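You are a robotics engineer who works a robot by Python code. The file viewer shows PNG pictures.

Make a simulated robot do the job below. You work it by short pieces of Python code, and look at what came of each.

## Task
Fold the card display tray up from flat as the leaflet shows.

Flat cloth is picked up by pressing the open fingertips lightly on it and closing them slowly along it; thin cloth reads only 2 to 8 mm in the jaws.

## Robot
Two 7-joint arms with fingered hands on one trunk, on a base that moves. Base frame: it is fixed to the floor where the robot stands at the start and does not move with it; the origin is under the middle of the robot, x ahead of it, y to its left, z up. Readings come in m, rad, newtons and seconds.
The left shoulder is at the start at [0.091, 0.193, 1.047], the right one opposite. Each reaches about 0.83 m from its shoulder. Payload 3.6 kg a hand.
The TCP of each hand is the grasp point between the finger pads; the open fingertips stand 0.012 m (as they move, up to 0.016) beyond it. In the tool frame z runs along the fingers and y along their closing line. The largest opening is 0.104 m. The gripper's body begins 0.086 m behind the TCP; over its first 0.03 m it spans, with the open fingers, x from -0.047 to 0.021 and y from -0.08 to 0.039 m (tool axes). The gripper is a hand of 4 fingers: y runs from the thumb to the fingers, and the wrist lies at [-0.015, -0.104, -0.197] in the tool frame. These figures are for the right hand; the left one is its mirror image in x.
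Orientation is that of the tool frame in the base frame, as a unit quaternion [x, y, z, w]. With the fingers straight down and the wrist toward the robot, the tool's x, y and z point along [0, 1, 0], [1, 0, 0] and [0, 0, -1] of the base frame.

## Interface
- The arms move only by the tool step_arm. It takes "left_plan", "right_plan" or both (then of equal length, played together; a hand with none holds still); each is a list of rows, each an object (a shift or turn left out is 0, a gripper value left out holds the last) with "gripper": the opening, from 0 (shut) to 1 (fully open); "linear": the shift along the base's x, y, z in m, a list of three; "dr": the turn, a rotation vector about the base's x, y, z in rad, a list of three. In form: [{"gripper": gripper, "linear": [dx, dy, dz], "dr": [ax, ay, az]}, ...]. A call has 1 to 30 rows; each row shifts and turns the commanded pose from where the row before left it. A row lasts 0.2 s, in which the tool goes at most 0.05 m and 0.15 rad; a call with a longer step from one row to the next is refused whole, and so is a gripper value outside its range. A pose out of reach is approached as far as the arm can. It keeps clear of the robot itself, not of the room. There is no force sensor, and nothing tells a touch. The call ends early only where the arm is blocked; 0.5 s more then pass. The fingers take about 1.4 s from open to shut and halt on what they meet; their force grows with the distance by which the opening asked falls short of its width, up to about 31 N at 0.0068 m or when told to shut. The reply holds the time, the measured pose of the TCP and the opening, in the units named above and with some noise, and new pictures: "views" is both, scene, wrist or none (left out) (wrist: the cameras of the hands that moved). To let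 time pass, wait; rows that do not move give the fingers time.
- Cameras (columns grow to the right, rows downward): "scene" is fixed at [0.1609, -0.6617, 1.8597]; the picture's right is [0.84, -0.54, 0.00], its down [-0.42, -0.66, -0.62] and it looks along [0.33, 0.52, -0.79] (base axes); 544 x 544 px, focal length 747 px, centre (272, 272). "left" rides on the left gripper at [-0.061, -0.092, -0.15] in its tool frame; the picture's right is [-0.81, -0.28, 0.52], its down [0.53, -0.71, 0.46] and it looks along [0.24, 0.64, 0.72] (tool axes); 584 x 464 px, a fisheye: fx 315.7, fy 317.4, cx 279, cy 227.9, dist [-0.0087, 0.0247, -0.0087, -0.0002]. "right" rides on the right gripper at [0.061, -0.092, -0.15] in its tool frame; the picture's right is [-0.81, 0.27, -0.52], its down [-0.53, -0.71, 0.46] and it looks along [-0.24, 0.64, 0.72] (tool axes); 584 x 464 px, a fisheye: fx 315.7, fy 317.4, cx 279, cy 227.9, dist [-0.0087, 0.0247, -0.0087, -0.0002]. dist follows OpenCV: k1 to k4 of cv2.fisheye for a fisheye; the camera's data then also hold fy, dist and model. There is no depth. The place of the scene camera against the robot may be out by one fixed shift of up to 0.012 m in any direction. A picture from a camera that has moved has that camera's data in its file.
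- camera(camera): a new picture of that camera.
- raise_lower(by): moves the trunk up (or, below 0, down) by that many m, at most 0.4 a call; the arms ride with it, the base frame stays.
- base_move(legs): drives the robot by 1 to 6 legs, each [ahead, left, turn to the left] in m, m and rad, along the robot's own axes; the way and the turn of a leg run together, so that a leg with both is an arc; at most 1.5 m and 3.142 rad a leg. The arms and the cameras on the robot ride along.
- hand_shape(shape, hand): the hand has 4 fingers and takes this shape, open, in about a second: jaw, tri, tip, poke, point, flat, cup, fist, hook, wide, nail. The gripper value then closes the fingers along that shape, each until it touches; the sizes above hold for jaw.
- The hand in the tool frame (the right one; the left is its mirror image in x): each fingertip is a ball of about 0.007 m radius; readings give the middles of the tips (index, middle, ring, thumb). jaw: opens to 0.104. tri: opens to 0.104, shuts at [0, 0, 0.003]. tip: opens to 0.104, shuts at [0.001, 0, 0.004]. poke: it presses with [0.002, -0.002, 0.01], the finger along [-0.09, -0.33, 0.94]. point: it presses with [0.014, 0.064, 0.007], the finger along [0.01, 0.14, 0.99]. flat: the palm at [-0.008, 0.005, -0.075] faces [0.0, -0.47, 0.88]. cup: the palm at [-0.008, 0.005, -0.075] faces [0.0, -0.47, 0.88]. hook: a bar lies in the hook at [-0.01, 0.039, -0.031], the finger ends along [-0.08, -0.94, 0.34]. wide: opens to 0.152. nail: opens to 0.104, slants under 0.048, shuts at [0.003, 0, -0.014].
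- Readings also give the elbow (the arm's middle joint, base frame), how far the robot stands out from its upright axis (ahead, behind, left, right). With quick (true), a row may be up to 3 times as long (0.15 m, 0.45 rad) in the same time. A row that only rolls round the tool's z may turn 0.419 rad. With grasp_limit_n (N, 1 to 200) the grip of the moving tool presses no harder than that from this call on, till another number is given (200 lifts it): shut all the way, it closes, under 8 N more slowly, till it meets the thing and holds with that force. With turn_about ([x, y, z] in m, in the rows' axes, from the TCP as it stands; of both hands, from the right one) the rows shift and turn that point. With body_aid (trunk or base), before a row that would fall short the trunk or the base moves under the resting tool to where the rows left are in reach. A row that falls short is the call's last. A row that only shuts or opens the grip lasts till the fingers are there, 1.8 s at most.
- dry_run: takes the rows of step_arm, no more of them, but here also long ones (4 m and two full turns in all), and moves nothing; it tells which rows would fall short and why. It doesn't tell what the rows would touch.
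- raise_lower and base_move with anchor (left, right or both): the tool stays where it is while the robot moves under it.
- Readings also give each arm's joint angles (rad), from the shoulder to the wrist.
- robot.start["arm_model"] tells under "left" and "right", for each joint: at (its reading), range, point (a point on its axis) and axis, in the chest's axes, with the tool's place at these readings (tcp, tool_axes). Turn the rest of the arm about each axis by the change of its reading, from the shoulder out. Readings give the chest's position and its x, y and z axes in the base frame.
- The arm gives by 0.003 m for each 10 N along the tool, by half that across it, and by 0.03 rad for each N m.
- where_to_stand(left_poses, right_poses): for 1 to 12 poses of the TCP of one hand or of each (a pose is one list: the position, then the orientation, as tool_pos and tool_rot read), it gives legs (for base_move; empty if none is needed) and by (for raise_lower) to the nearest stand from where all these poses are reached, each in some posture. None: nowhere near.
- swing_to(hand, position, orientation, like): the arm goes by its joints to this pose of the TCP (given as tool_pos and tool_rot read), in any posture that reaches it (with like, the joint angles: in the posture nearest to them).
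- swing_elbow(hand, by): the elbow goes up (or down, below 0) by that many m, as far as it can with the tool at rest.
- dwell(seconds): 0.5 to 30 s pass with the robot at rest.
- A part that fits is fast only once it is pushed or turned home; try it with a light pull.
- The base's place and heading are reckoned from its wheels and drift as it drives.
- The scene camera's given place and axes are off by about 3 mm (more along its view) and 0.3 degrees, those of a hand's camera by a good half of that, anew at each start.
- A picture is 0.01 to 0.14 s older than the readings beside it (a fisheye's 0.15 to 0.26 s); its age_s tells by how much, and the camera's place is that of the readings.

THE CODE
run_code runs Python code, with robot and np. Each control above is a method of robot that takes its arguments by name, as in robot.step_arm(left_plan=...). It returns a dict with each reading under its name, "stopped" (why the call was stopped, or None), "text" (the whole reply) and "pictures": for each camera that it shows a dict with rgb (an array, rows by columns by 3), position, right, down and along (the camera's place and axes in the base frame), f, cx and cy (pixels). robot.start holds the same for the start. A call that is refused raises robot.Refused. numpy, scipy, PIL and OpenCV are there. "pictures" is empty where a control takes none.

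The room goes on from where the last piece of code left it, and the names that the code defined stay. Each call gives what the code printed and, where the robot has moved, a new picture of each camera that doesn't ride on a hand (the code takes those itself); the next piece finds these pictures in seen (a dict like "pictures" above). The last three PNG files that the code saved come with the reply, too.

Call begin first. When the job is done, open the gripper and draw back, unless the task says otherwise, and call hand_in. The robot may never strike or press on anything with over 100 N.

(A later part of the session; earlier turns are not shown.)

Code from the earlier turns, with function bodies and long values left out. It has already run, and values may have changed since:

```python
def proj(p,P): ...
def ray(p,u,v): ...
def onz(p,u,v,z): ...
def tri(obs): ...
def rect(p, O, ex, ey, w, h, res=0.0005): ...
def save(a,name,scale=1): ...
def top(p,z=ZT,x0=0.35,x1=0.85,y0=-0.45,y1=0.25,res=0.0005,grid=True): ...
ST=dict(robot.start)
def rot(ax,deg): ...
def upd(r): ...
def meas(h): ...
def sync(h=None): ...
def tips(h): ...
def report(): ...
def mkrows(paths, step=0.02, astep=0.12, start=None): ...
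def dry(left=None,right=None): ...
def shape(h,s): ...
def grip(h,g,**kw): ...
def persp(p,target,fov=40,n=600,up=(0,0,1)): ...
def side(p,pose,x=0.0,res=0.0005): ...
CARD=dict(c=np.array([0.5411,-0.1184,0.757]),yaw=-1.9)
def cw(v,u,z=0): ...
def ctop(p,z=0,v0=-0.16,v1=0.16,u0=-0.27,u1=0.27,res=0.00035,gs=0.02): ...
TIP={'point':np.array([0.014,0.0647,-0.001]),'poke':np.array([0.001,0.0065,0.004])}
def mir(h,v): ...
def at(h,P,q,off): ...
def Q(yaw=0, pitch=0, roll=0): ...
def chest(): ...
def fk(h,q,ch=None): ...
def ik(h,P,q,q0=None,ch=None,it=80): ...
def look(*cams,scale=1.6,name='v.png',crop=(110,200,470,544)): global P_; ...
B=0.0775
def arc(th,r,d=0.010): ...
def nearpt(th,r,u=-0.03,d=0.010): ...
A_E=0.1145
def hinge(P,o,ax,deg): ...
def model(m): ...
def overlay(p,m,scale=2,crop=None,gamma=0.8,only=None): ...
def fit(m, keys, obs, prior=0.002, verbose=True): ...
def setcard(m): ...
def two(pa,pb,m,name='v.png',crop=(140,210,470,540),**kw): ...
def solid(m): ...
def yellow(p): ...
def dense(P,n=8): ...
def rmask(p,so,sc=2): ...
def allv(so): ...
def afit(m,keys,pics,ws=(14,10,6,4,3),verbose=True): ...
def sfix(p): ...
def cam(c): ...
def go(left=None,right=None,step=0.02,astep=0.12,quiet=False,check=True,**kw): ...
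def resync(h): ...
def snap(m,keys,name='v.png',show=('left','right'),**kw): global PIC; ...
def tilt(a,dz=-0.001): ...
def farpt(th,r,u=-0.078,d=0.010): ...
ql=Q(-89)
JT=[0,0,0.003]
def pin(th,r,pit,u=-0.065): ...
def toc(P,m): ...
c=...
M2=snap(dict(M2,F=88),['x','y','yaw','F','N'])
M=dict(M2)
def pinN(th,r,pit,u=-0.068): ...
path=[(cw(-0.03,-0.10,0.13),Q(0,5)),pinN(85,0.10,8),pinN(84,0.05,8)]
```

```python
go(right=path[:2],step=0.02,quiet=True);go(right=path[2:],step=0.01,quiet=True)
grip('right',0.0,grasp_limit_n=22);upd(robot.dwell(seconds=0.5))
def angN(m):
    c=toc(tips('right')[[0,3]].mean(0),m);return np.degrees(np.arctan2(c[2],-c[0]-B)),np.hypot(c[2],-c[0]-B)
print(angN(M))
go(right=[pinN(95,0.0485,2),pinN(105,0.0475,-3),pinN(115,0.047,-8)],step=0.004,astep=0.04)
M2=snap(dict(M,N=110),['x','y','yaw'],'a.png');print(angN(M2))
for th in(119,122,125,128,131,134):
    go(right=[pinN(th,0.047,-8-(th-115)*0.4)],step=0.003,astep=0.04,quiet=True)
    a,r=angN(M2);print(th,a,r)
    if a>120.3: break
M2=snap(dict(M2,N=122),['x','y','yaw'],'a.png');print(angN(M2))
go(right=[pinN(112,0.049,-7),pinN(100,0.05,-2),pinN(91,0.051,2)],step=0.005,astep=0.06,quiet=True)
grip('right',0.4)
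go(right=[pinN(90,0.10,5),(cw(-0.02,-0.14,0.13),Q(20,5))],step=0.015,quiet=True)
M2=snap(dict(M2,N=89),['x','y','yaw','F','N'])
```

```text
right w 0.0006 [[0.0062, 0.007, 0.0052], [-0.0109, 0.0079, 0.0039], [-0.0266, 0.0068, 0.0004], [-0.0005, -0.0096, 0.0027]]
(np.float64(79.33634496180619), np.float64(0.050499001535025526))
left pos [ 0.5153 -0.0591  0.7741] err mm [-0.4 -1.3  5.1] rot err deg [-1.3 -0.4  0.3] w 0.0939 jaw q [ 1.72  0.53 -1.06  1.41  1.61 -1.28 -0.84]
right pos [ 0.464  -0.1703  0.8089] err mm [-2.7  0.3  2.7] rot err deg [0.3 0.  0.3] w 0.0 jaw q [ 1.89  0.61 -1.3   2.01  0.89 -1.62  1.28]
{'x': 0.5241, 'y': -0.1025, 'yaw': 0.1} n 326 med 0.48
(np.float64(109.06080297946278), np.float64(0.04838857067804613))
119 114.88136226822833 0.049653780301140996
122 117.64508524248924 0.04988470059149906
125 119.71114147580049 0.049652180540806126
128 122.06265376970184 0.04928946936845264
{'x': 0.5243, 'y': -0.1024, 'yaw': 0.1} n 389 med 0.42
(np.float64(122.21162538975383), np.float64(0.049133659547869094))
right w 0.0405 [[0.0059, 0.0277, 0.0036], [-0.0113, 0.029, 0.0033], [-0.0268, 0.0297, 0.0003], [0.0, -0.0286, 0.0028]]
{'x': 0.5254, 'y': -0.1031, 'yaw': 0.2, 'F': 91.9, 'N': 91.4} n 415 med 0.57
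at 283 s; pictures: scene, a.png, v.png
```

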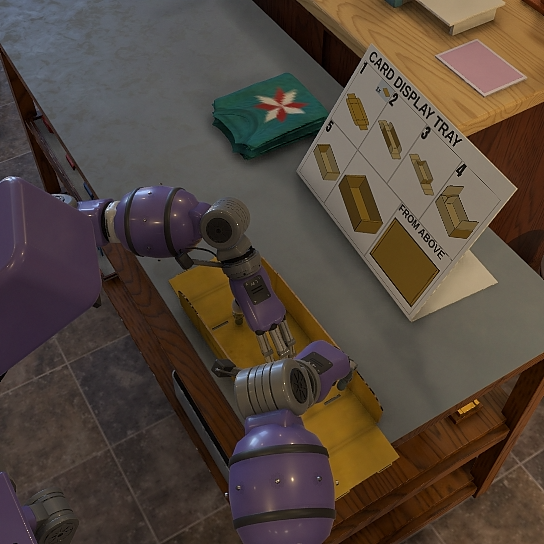

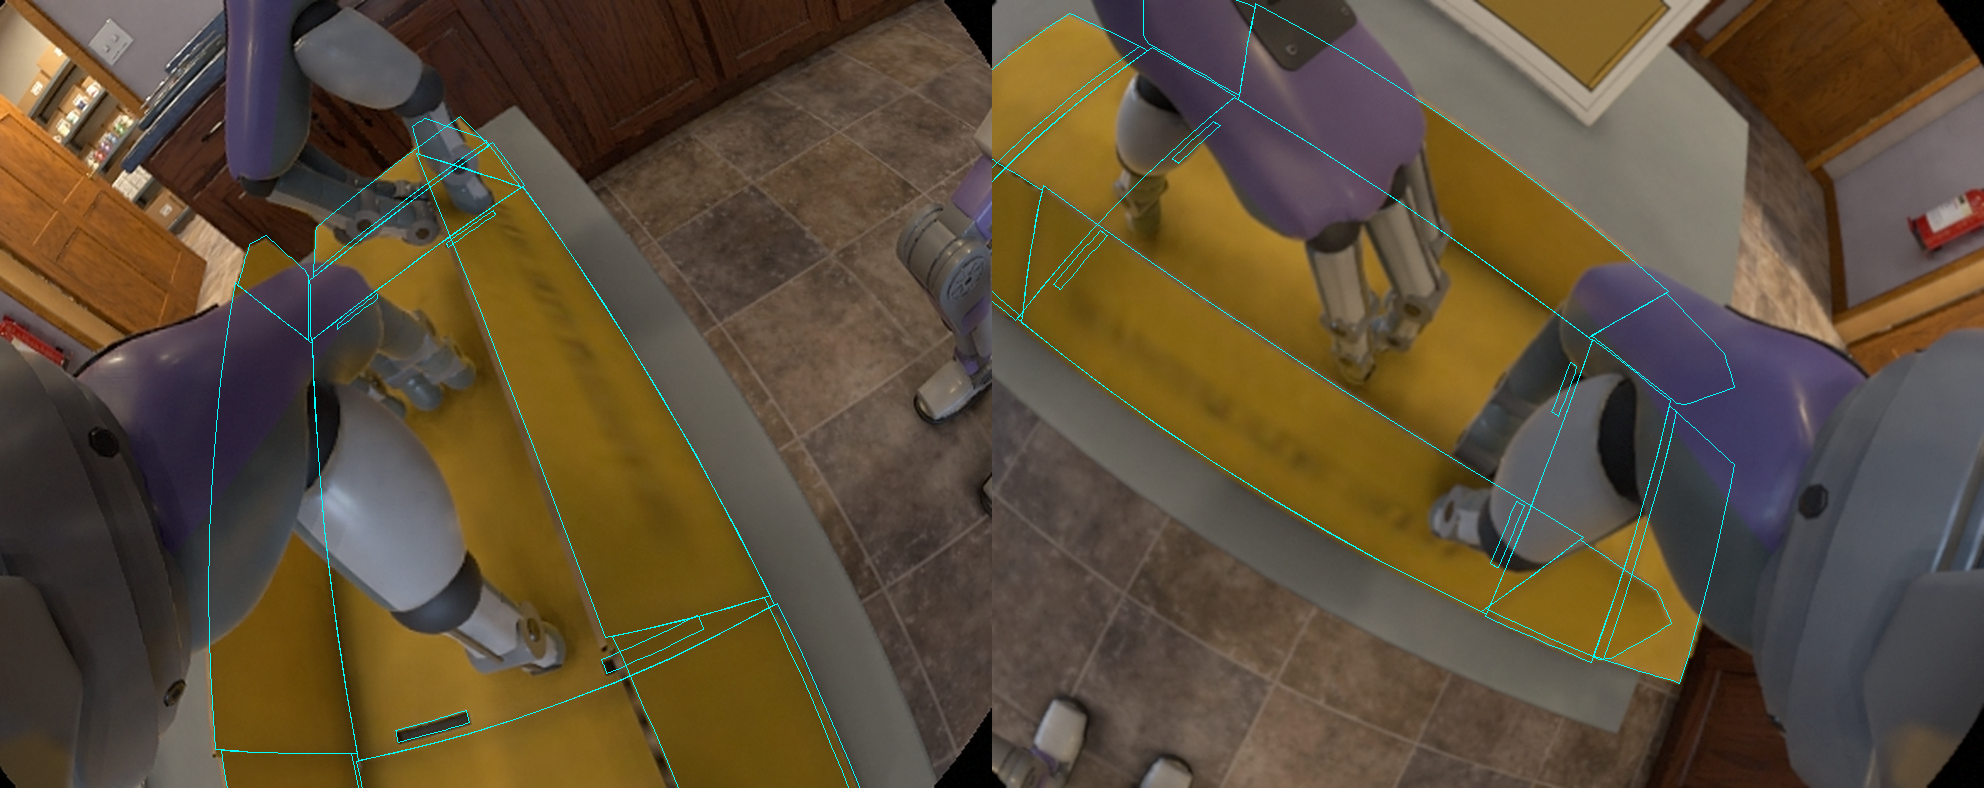

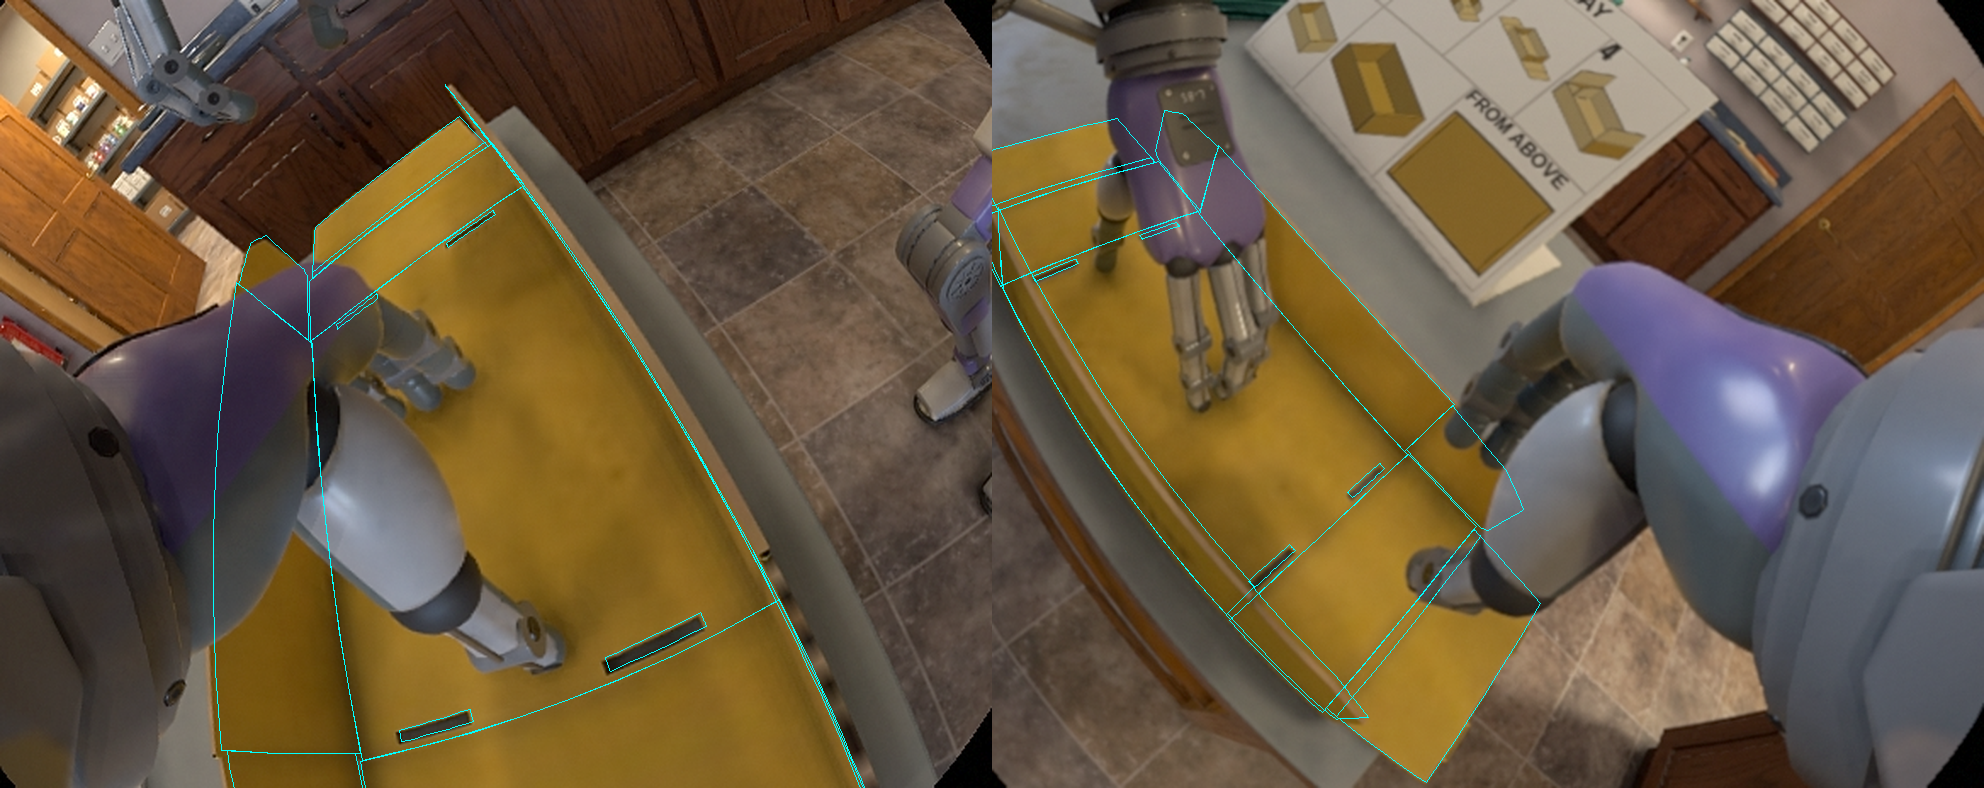

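```python
M=dict(M2,N=90,F=90);setcard(M)
go(left=(cw(-0.01,0.045,0.010),ql),quiet=True)
go(right=[(cw(-0.04,-0.20,0.14),Q(50,15))],step=0.025,quiet=True)
shape('right','point');upd(robot.dwell(seconds=1));print(ST['right_fingertips'])
def earpt(sv,su,al,r=0.056,z=0.035,d=0.010):
    a=np.radians(al)
    return cw(sv*(B-r*np.sin(a)+d*np.cos(a)),su*(A_E+r*np.cos(a)+d*np.sin(a)),z)
def earp(h,sv,al,q,**k): return at(h,earpt(sv,1 if h=='left' else -1,al,**k),q,TIP['point'])
qe=Q(75,18)
pathA=[earp('right',-1,0,qe,z=0.11,d=0.025),earp('right',-1,0,qe,d=0.022)]
pathB=[earp('right',-1,a,qe) for a in(0,15,30,45,60,75,90)]
dry(right=pathA+pathB+[earp('right',-1,125,qe),earp('right',1,0,qe,d=0.025),earp('right',1,125,qe)])
```

```text
right point [[0.0136, 0.0652, -0.0014], [-0.0099, -0.007, -0.0553], [-0.0245, -0.01, -0.058], [0.0184, 0.033, -0.0269]] 0.0002
[[0.0134, 0.0624, -0.0013], [-0.0096, -0.0073, -0.0573], [-0.0248, -0.0097, -0.0631], [0.0186, 0.031, -0.0277]]
every row is in reach
right fingertips at the last pose, as now bent (base frame): [[0.55, -0.195, 0.796], [0.553, -0.281, 0.828], [0.566, -0.29, 0.833], [0.537, -0.23, 0.811]]
at 290 s; pictures: scene
```

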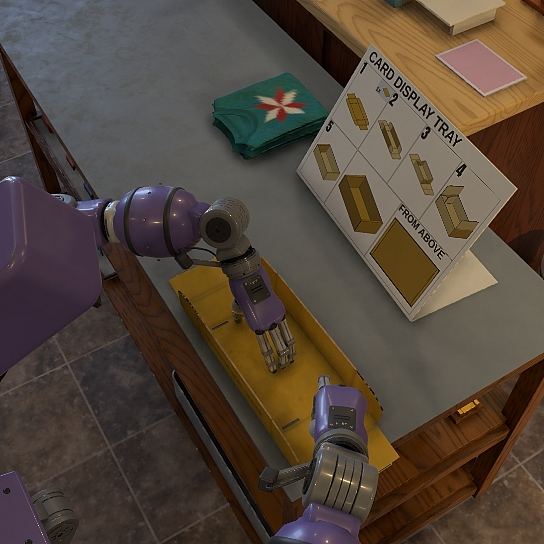

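```python
go(right=pathA,step=0.015,quiet=True)
go(right=pathB[:4],step=0.007)
M2=snap(dict(M,NR=45),['x','y','yaw','NR'],'a.png')
go(right=pathB[4:],step=0.007)
M2=snap(dict(M2,NR=88),['x','y','yaw','NR'])
```

```text
left pos [ 0.5151 -0.0591  0.7744] err mm [-0.1 -1.   4.4] rot err deg [-1.1 -0.2  0.3] w 0.0961 jaw q [ 1.72  0.53 -1.06  1.41  1.61 -1.28 -0.84]
right pos [ 0.4777 -0.3267  0.774 ] err mm [-1.7 -0.2 -1.8] rot err deg [0.1 0.2 0.2] w 0.0962 point q [ 1.56  1.11 -1.08  1.56  2.2  -1.   -1.24]
{'x': 0.5255, 'y': -0.1019, 'yaw': 0.2, 'NR': 58.4} n 424 med 0.63
left pos [ 0.5159 -0.0588  0.773 ] err mm [ 0.7 -0.7  3. ] rot err deg [-1.  -0.2  0.4] w 0.096 jaw q [ 1.72  0.53 -1.06  1.41  1.61 -1.28 -0.84]
right pos [ 0.5018 -0.2915  0.7755] err mm [-0.9 -1.8 -0.3] rot err deg [0.2 0.2 0.2] w 0.0 point q [ 1.63  1.   -1.13  1.51  2.14 -0.97 -1.17]
{'x': 0.5254, 'y': -0.1018, 'yaw': 0.2, 'NR': 96.7} n 428 med 0.68
at 303 s; pictures: scene, a.png, v.png
```

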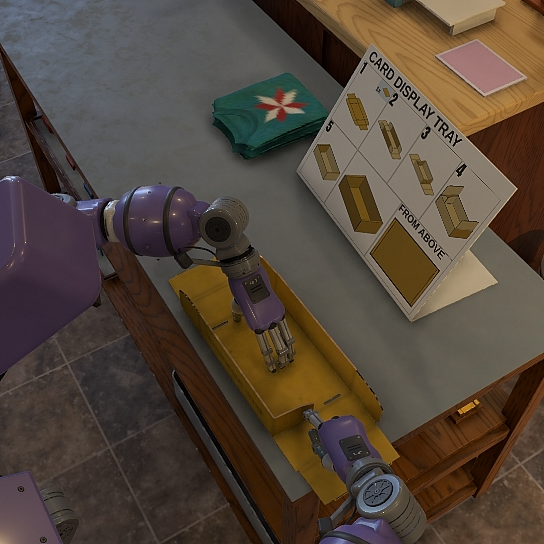

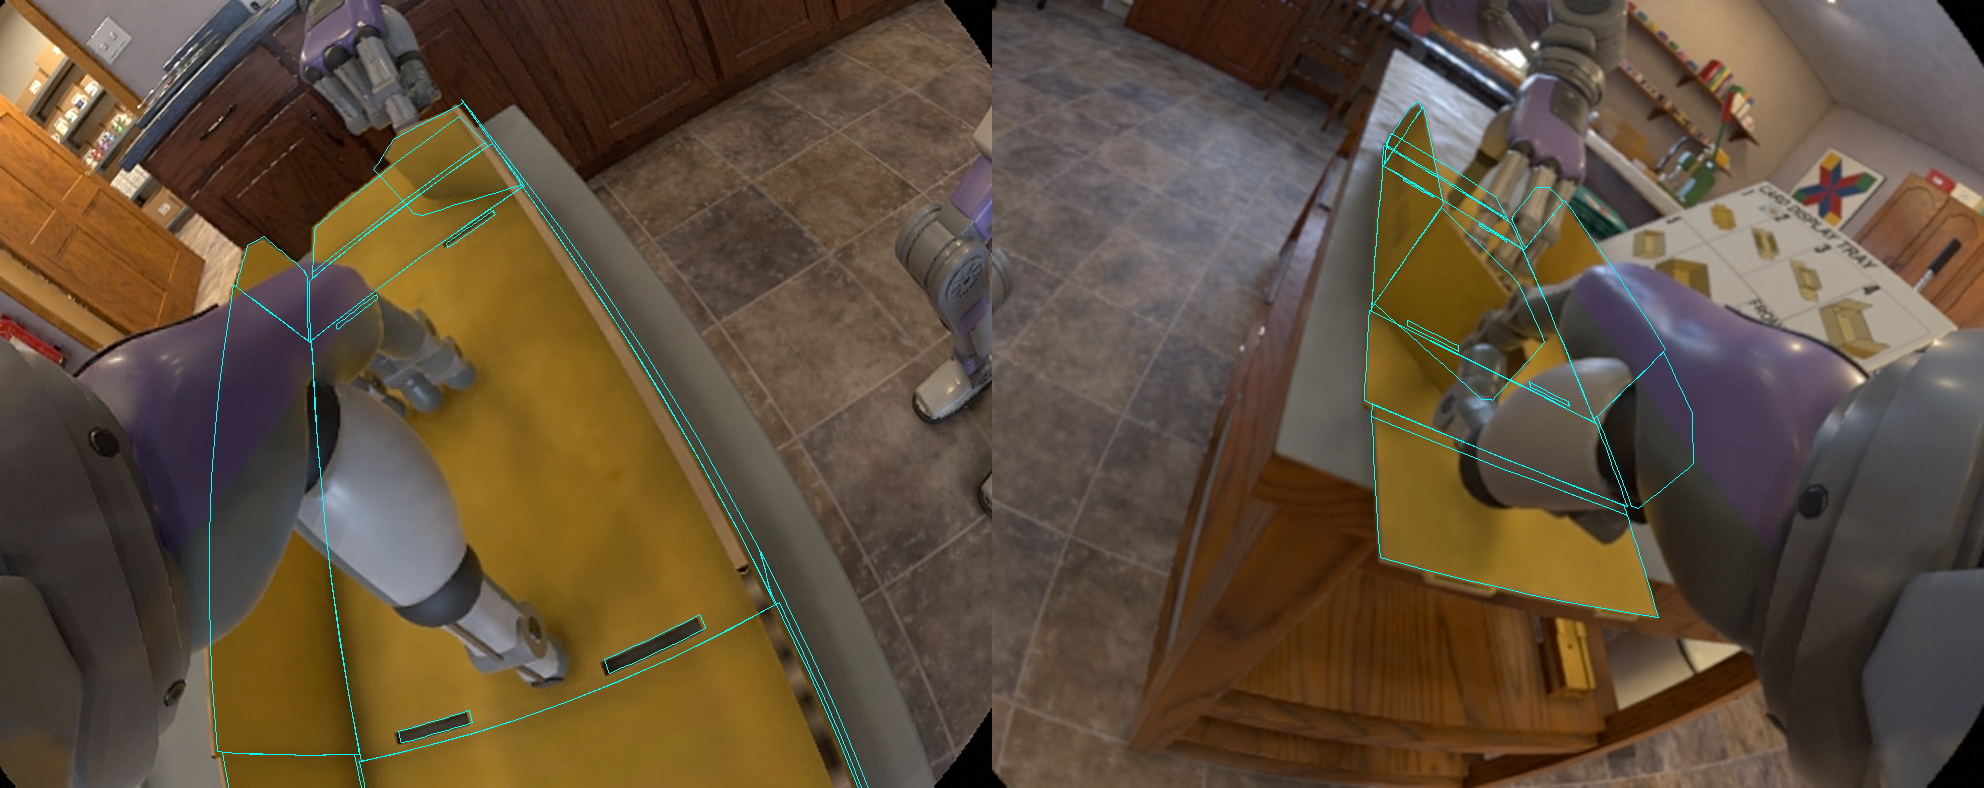

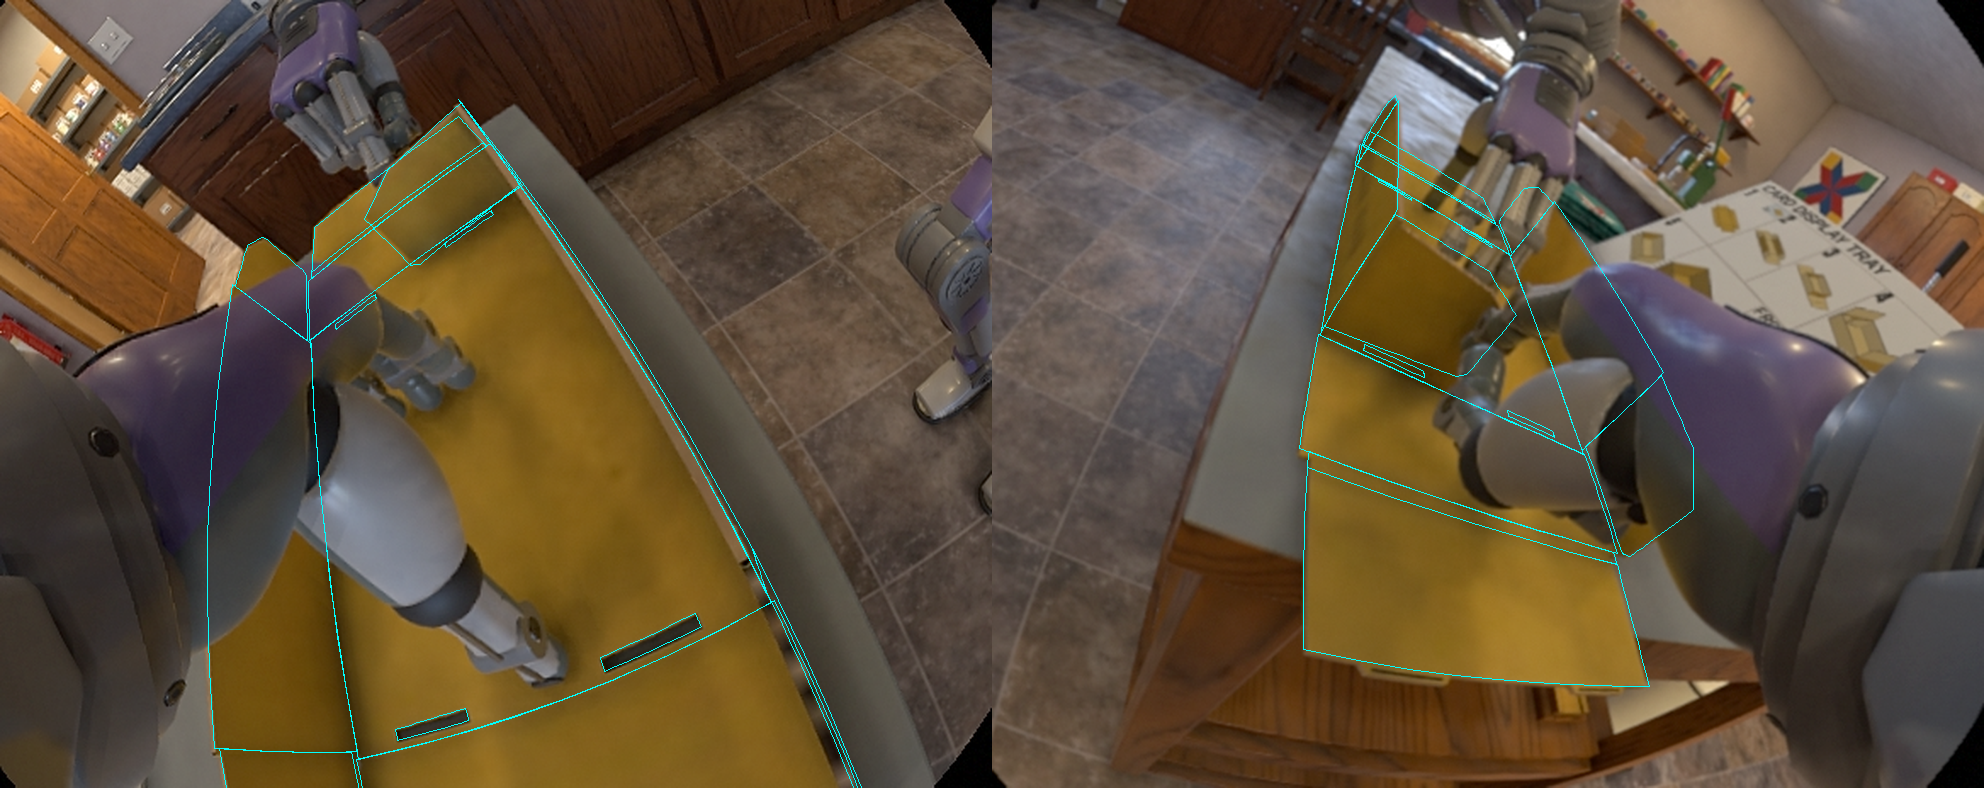

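```python
go(right=[earp('right',-1,a,qe,r=0.053) for a in(100,112,123)],step=0.006)
M2=snap(dict(M2,NR=125,N=92),['x','y','yaw','NR'],'a.png')
go(right=[earp('right',-1,a,qe,r=0.053) for a in(105,85,60)],step=0.01,quiet=True)
M2=snap(dict(M2,NR=92,N=90),['x','y','yaw','NR'])
```

```text
left pos [ 0.516  -0.0586  0.773 ] err mm [ 0.8 -0.5  3. ] rot err deg [-1.  -0.2  0.4] w 0.0949 jaw q [ 1.72  0.53 -1.06  1.41  1.61 -1.28 -0.84]
right pos [ 0.4958 -0.2595  0.777 ] err mm [-0.7 -0.2  1.2] rot err deg [0.2 0.2 0.2] w 0.0 point q [ 1.63  0.98 -1.14  1.6   2.07 -0.91 -1.06]
{'x': 0.5254, 'y': -0.1015, 'yaw': 0.1, 'NR': 145.9} n 450 med 0.7
{'x': 0.5253, 'y': -0.1019, 'yaw': 0.2, 'NR': 99.7} n 432 med 0.75
at 313 s; pictures: scene, a.png, v.png
```

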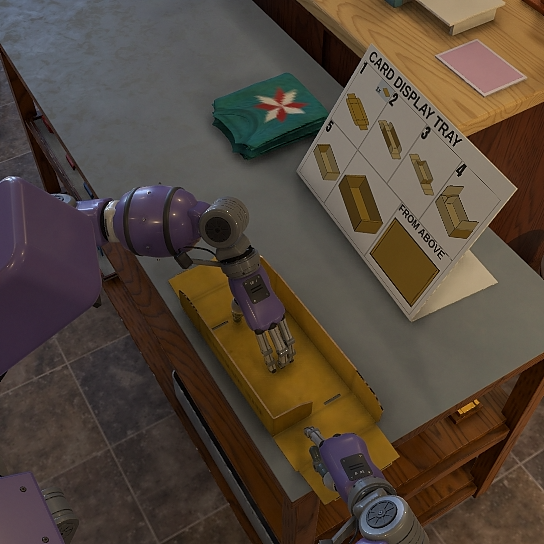

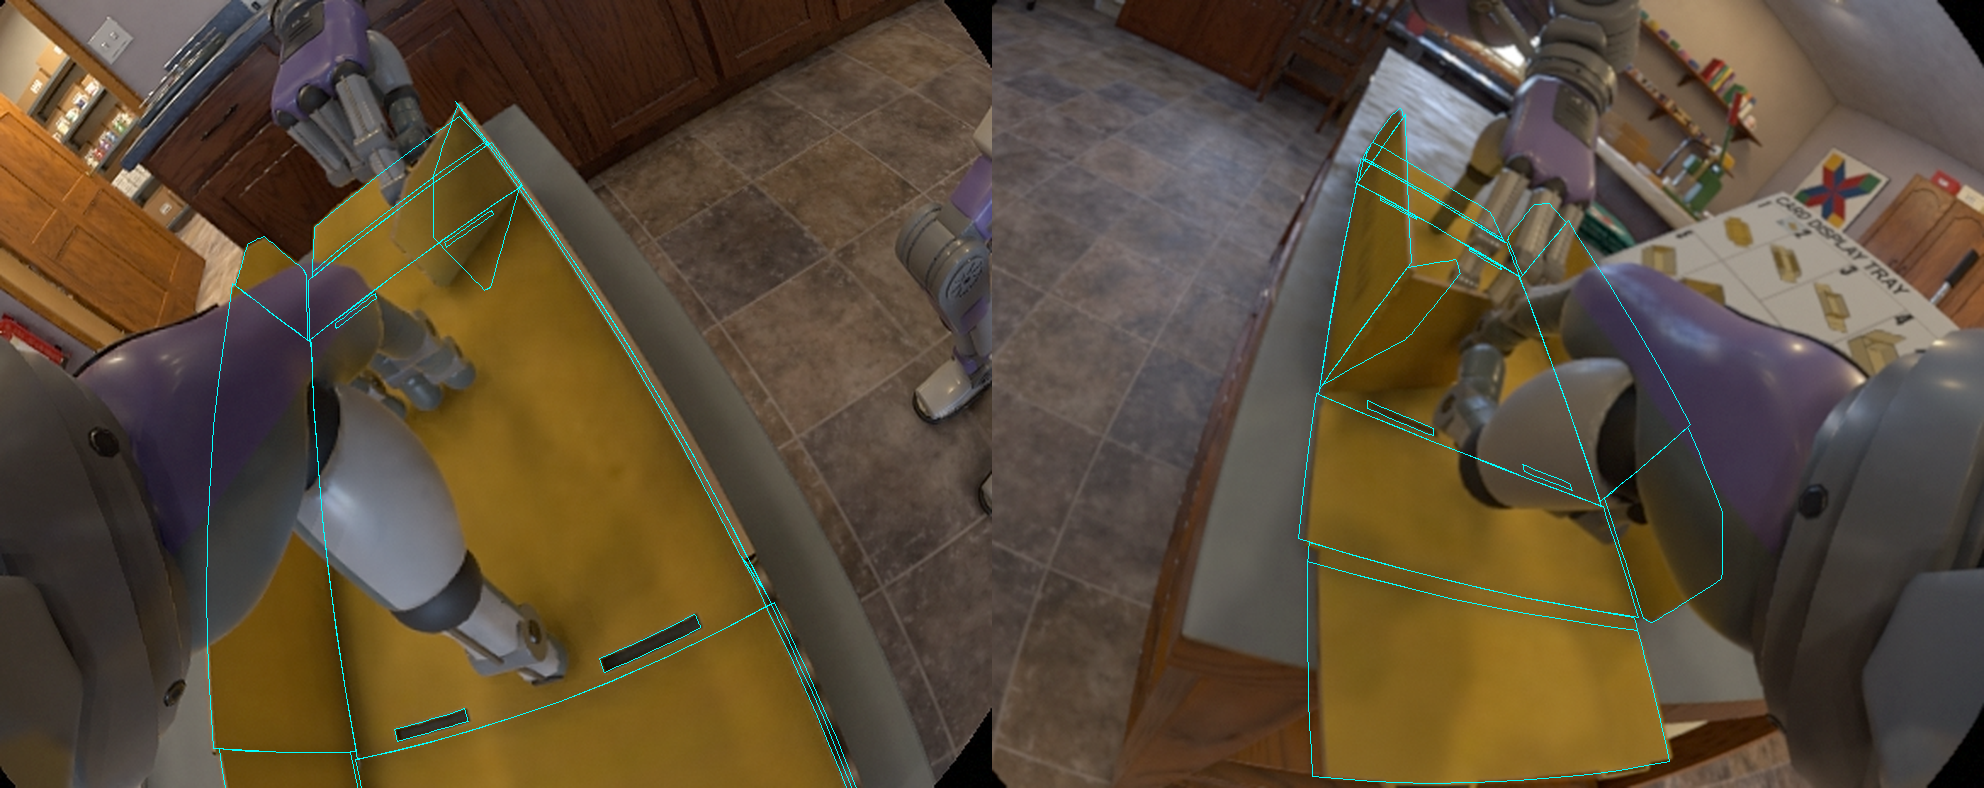

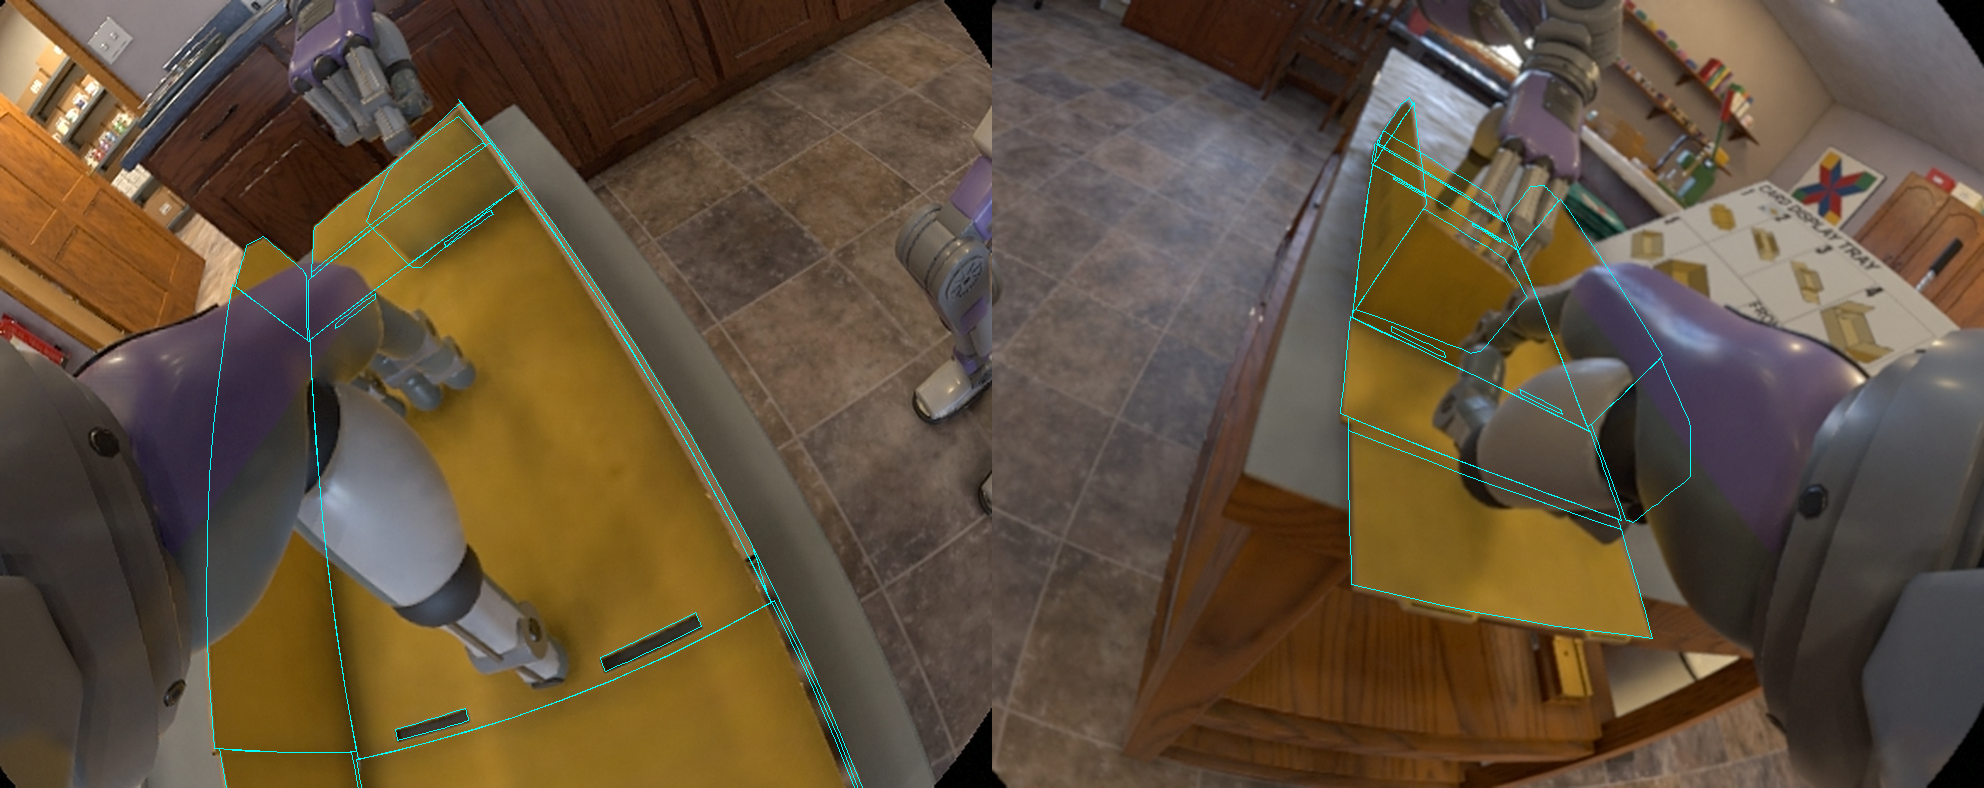

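```python
M=dict(M2,NR=93);setcard(M)
go(right=[earp('right',-1,50,qe,z=0.10),earp('right',1,0,qe,z=0.10,d=0.022),earp('right',1,0,qe,d=0.022)],step=0.018,quiet=True)
go(right=[earp('right',1,a,qe,r=0.054) for a in(0,15,30,45,60,75,90,100,112,123)],step=0.007)
snap(dict(M,FR=123),None,'a.png')
go(right=[earp('right',1,a,qe,r=0.054) for a in(105,85,60)]+[earp('right',1,55,qe,z=0.09),(cw(0.05,-0.20,0.10),Q(60,-15))],step=0.012,quiet=True)
M2=snap(dict(M,FR=93),['x','y','yaw'],show=('scene','right'))
save(np.hstack([overlay(persp(PIC[c],cw(0,-0.115,0.03),f,900),M2,1,only=['NR','FR','base']) for c,f in(('left',45),('right',70))]),'z.png')
```

```text
left pos [ 0.5159 -0.0587  0.7728] err mm [ 0.7 -0.6  2.8] rot err deg [-1.  -0.2  0.4] w 0.0947 jaw q [ 1.72  0.53 -1.06  1.41  1.61 -1.28 -0.84]
right pos [ 0.5499 -0.2571  0.7772] err mm [-0.9  0.2  1.4] rot err deg [-0.1  0.1  0.2] w 0.0959 point q [ 1.7   0.81 -1.13  1.31  2.08 -1.02 -1.15]
{'x': 0.5245, 'y': -0.1021, 'yaw': 0.3} n 319 med 0.75
at 330 s; pictures: scene, a.png, v.png, z.png
```

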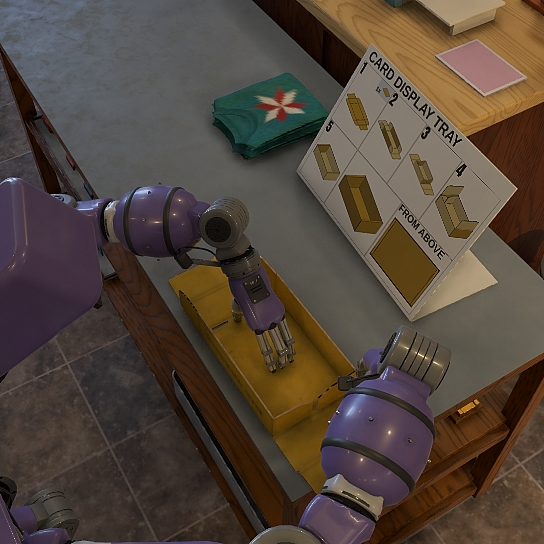

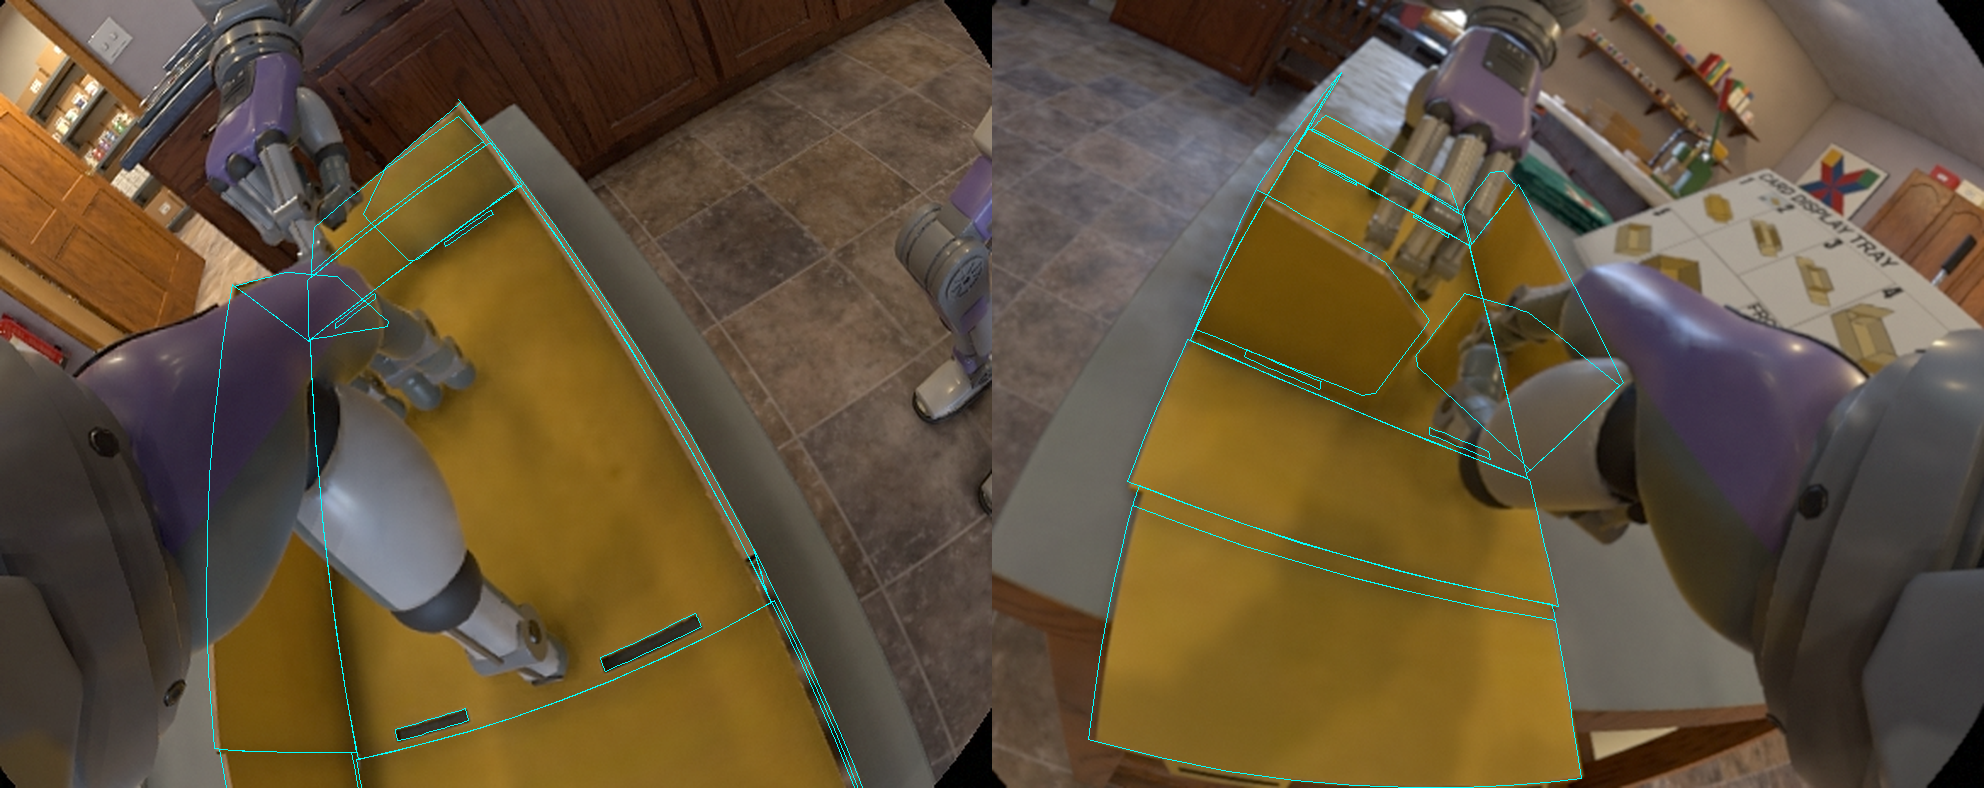

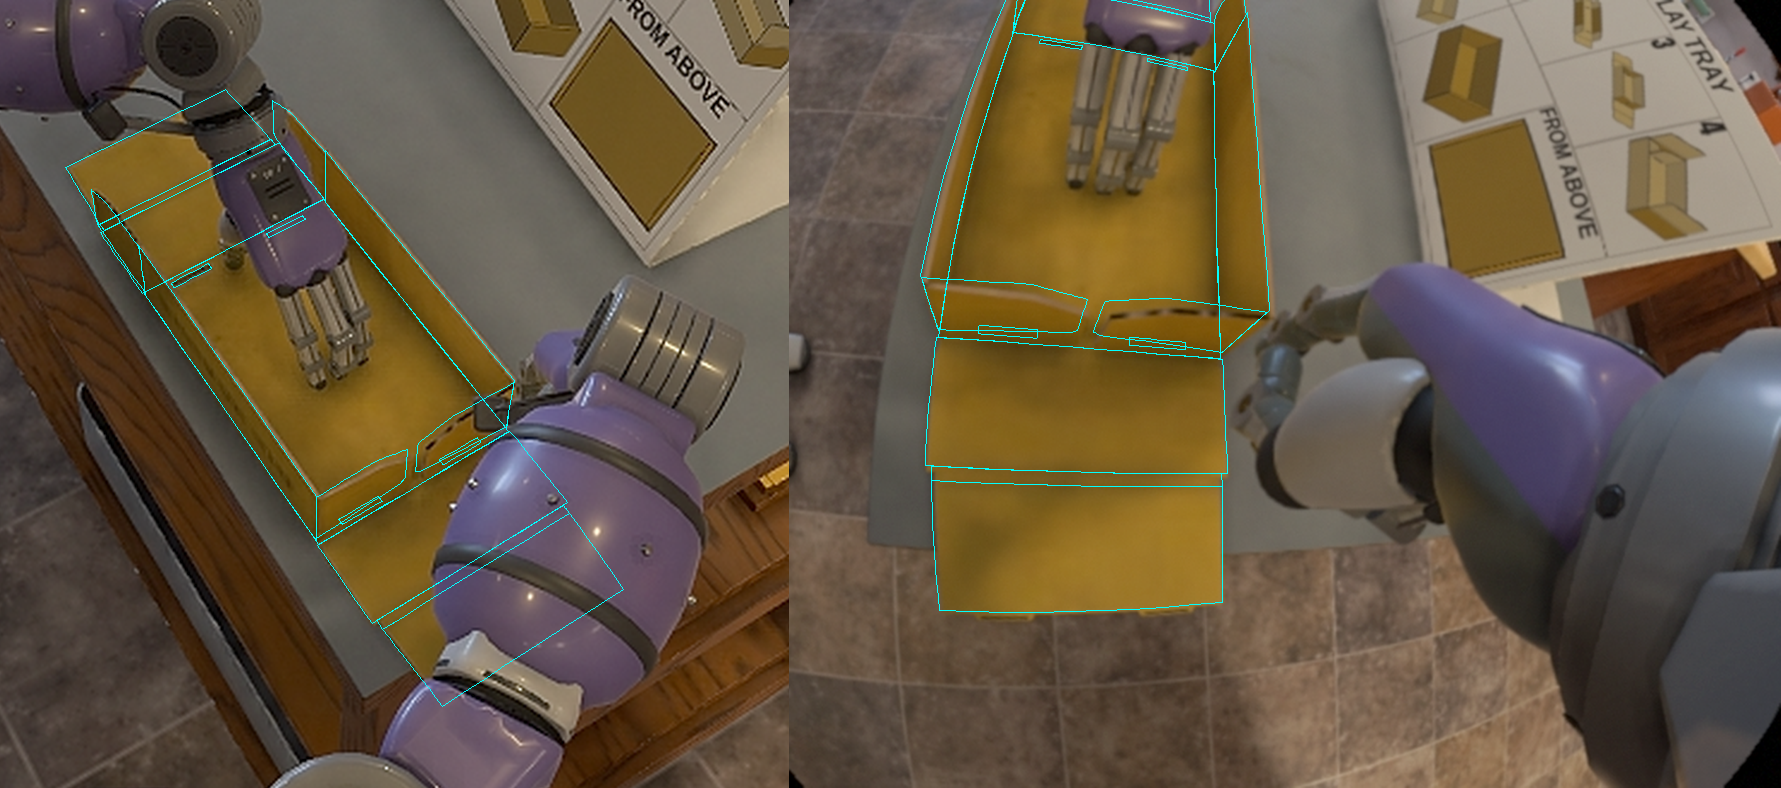

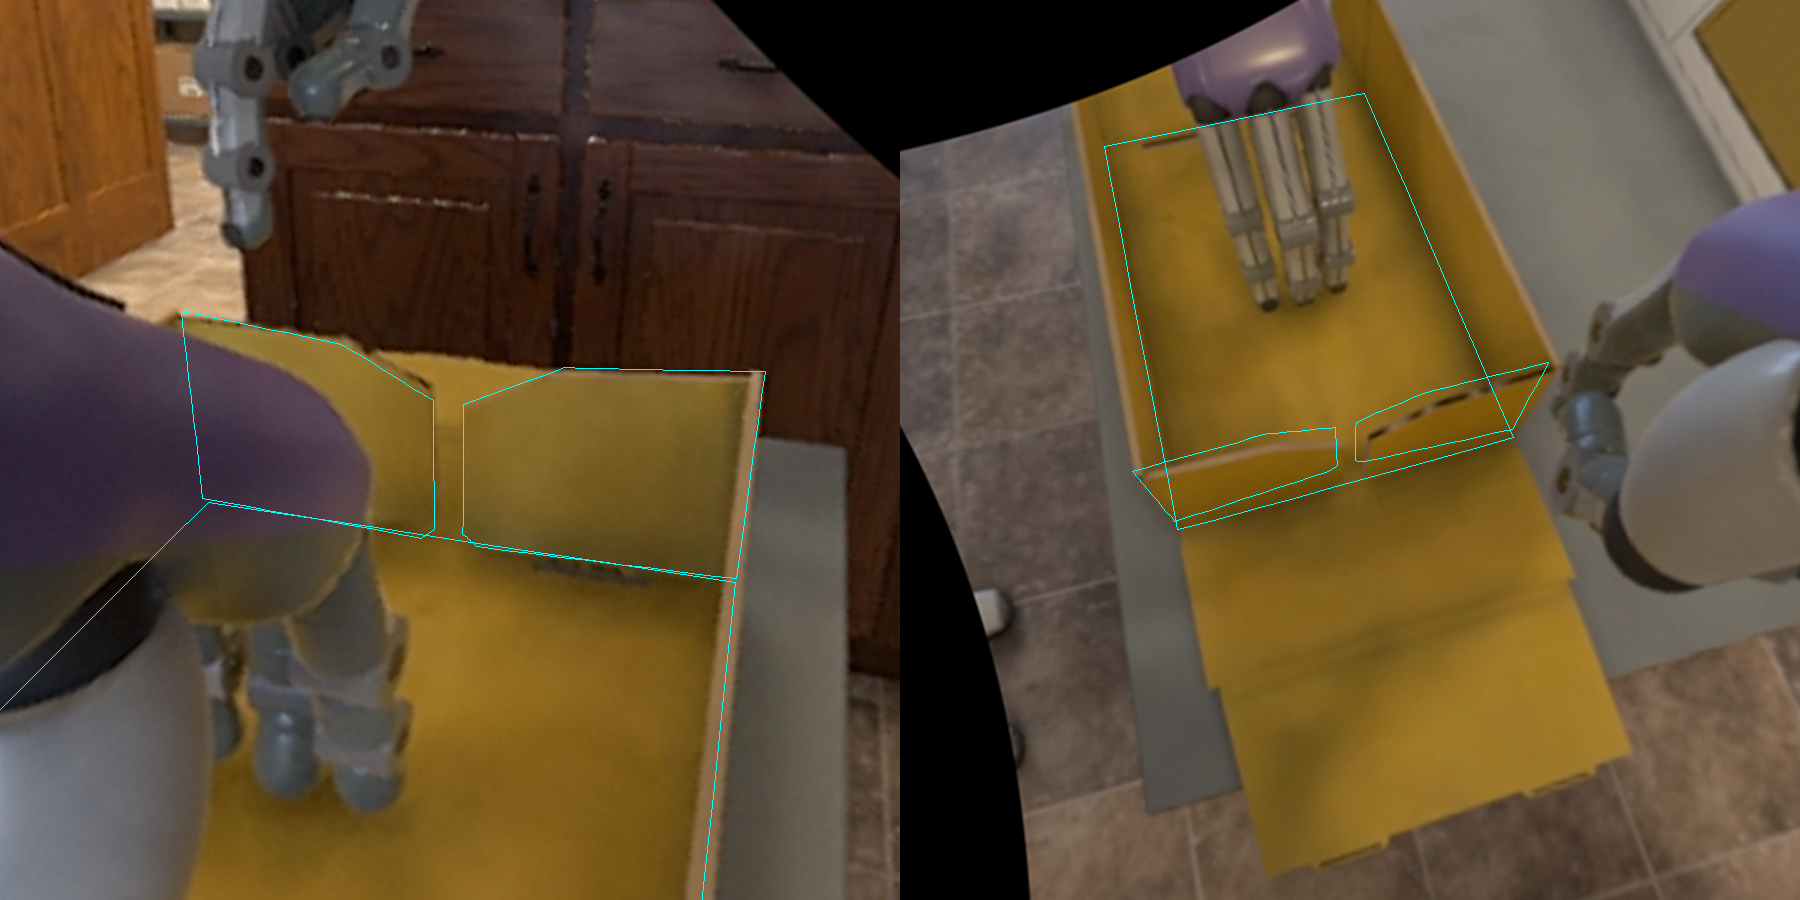

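```python
M=dict(M2,NR=89,FR=86);setcard(M);CARD['c'][2]=0.7605
def tops(p,z,name=None,**k): return ctop(p,z=z,**dict(dict(v0=-0.1,v1=0.1,u0=-0.14,u1=0.14,res=0.0003,gs=0.01),**k))
save(np.vstack([np.hstack([tops(PIC['left'],0.062),tops(PIC['left'],0)]),np.hstack([tops(PIC['right'],0.062),tops(PIC['right'],0)])]),'z.png')
print(toc(PIC['left']['position'],M),toc(PIC['right']['position'],M))
```

```text
[-0.07307149  0.13693724  0.1599    ] [-0.02807992 -0.21317321  0.2676    ]
at 330 s; pictures: z.png
```

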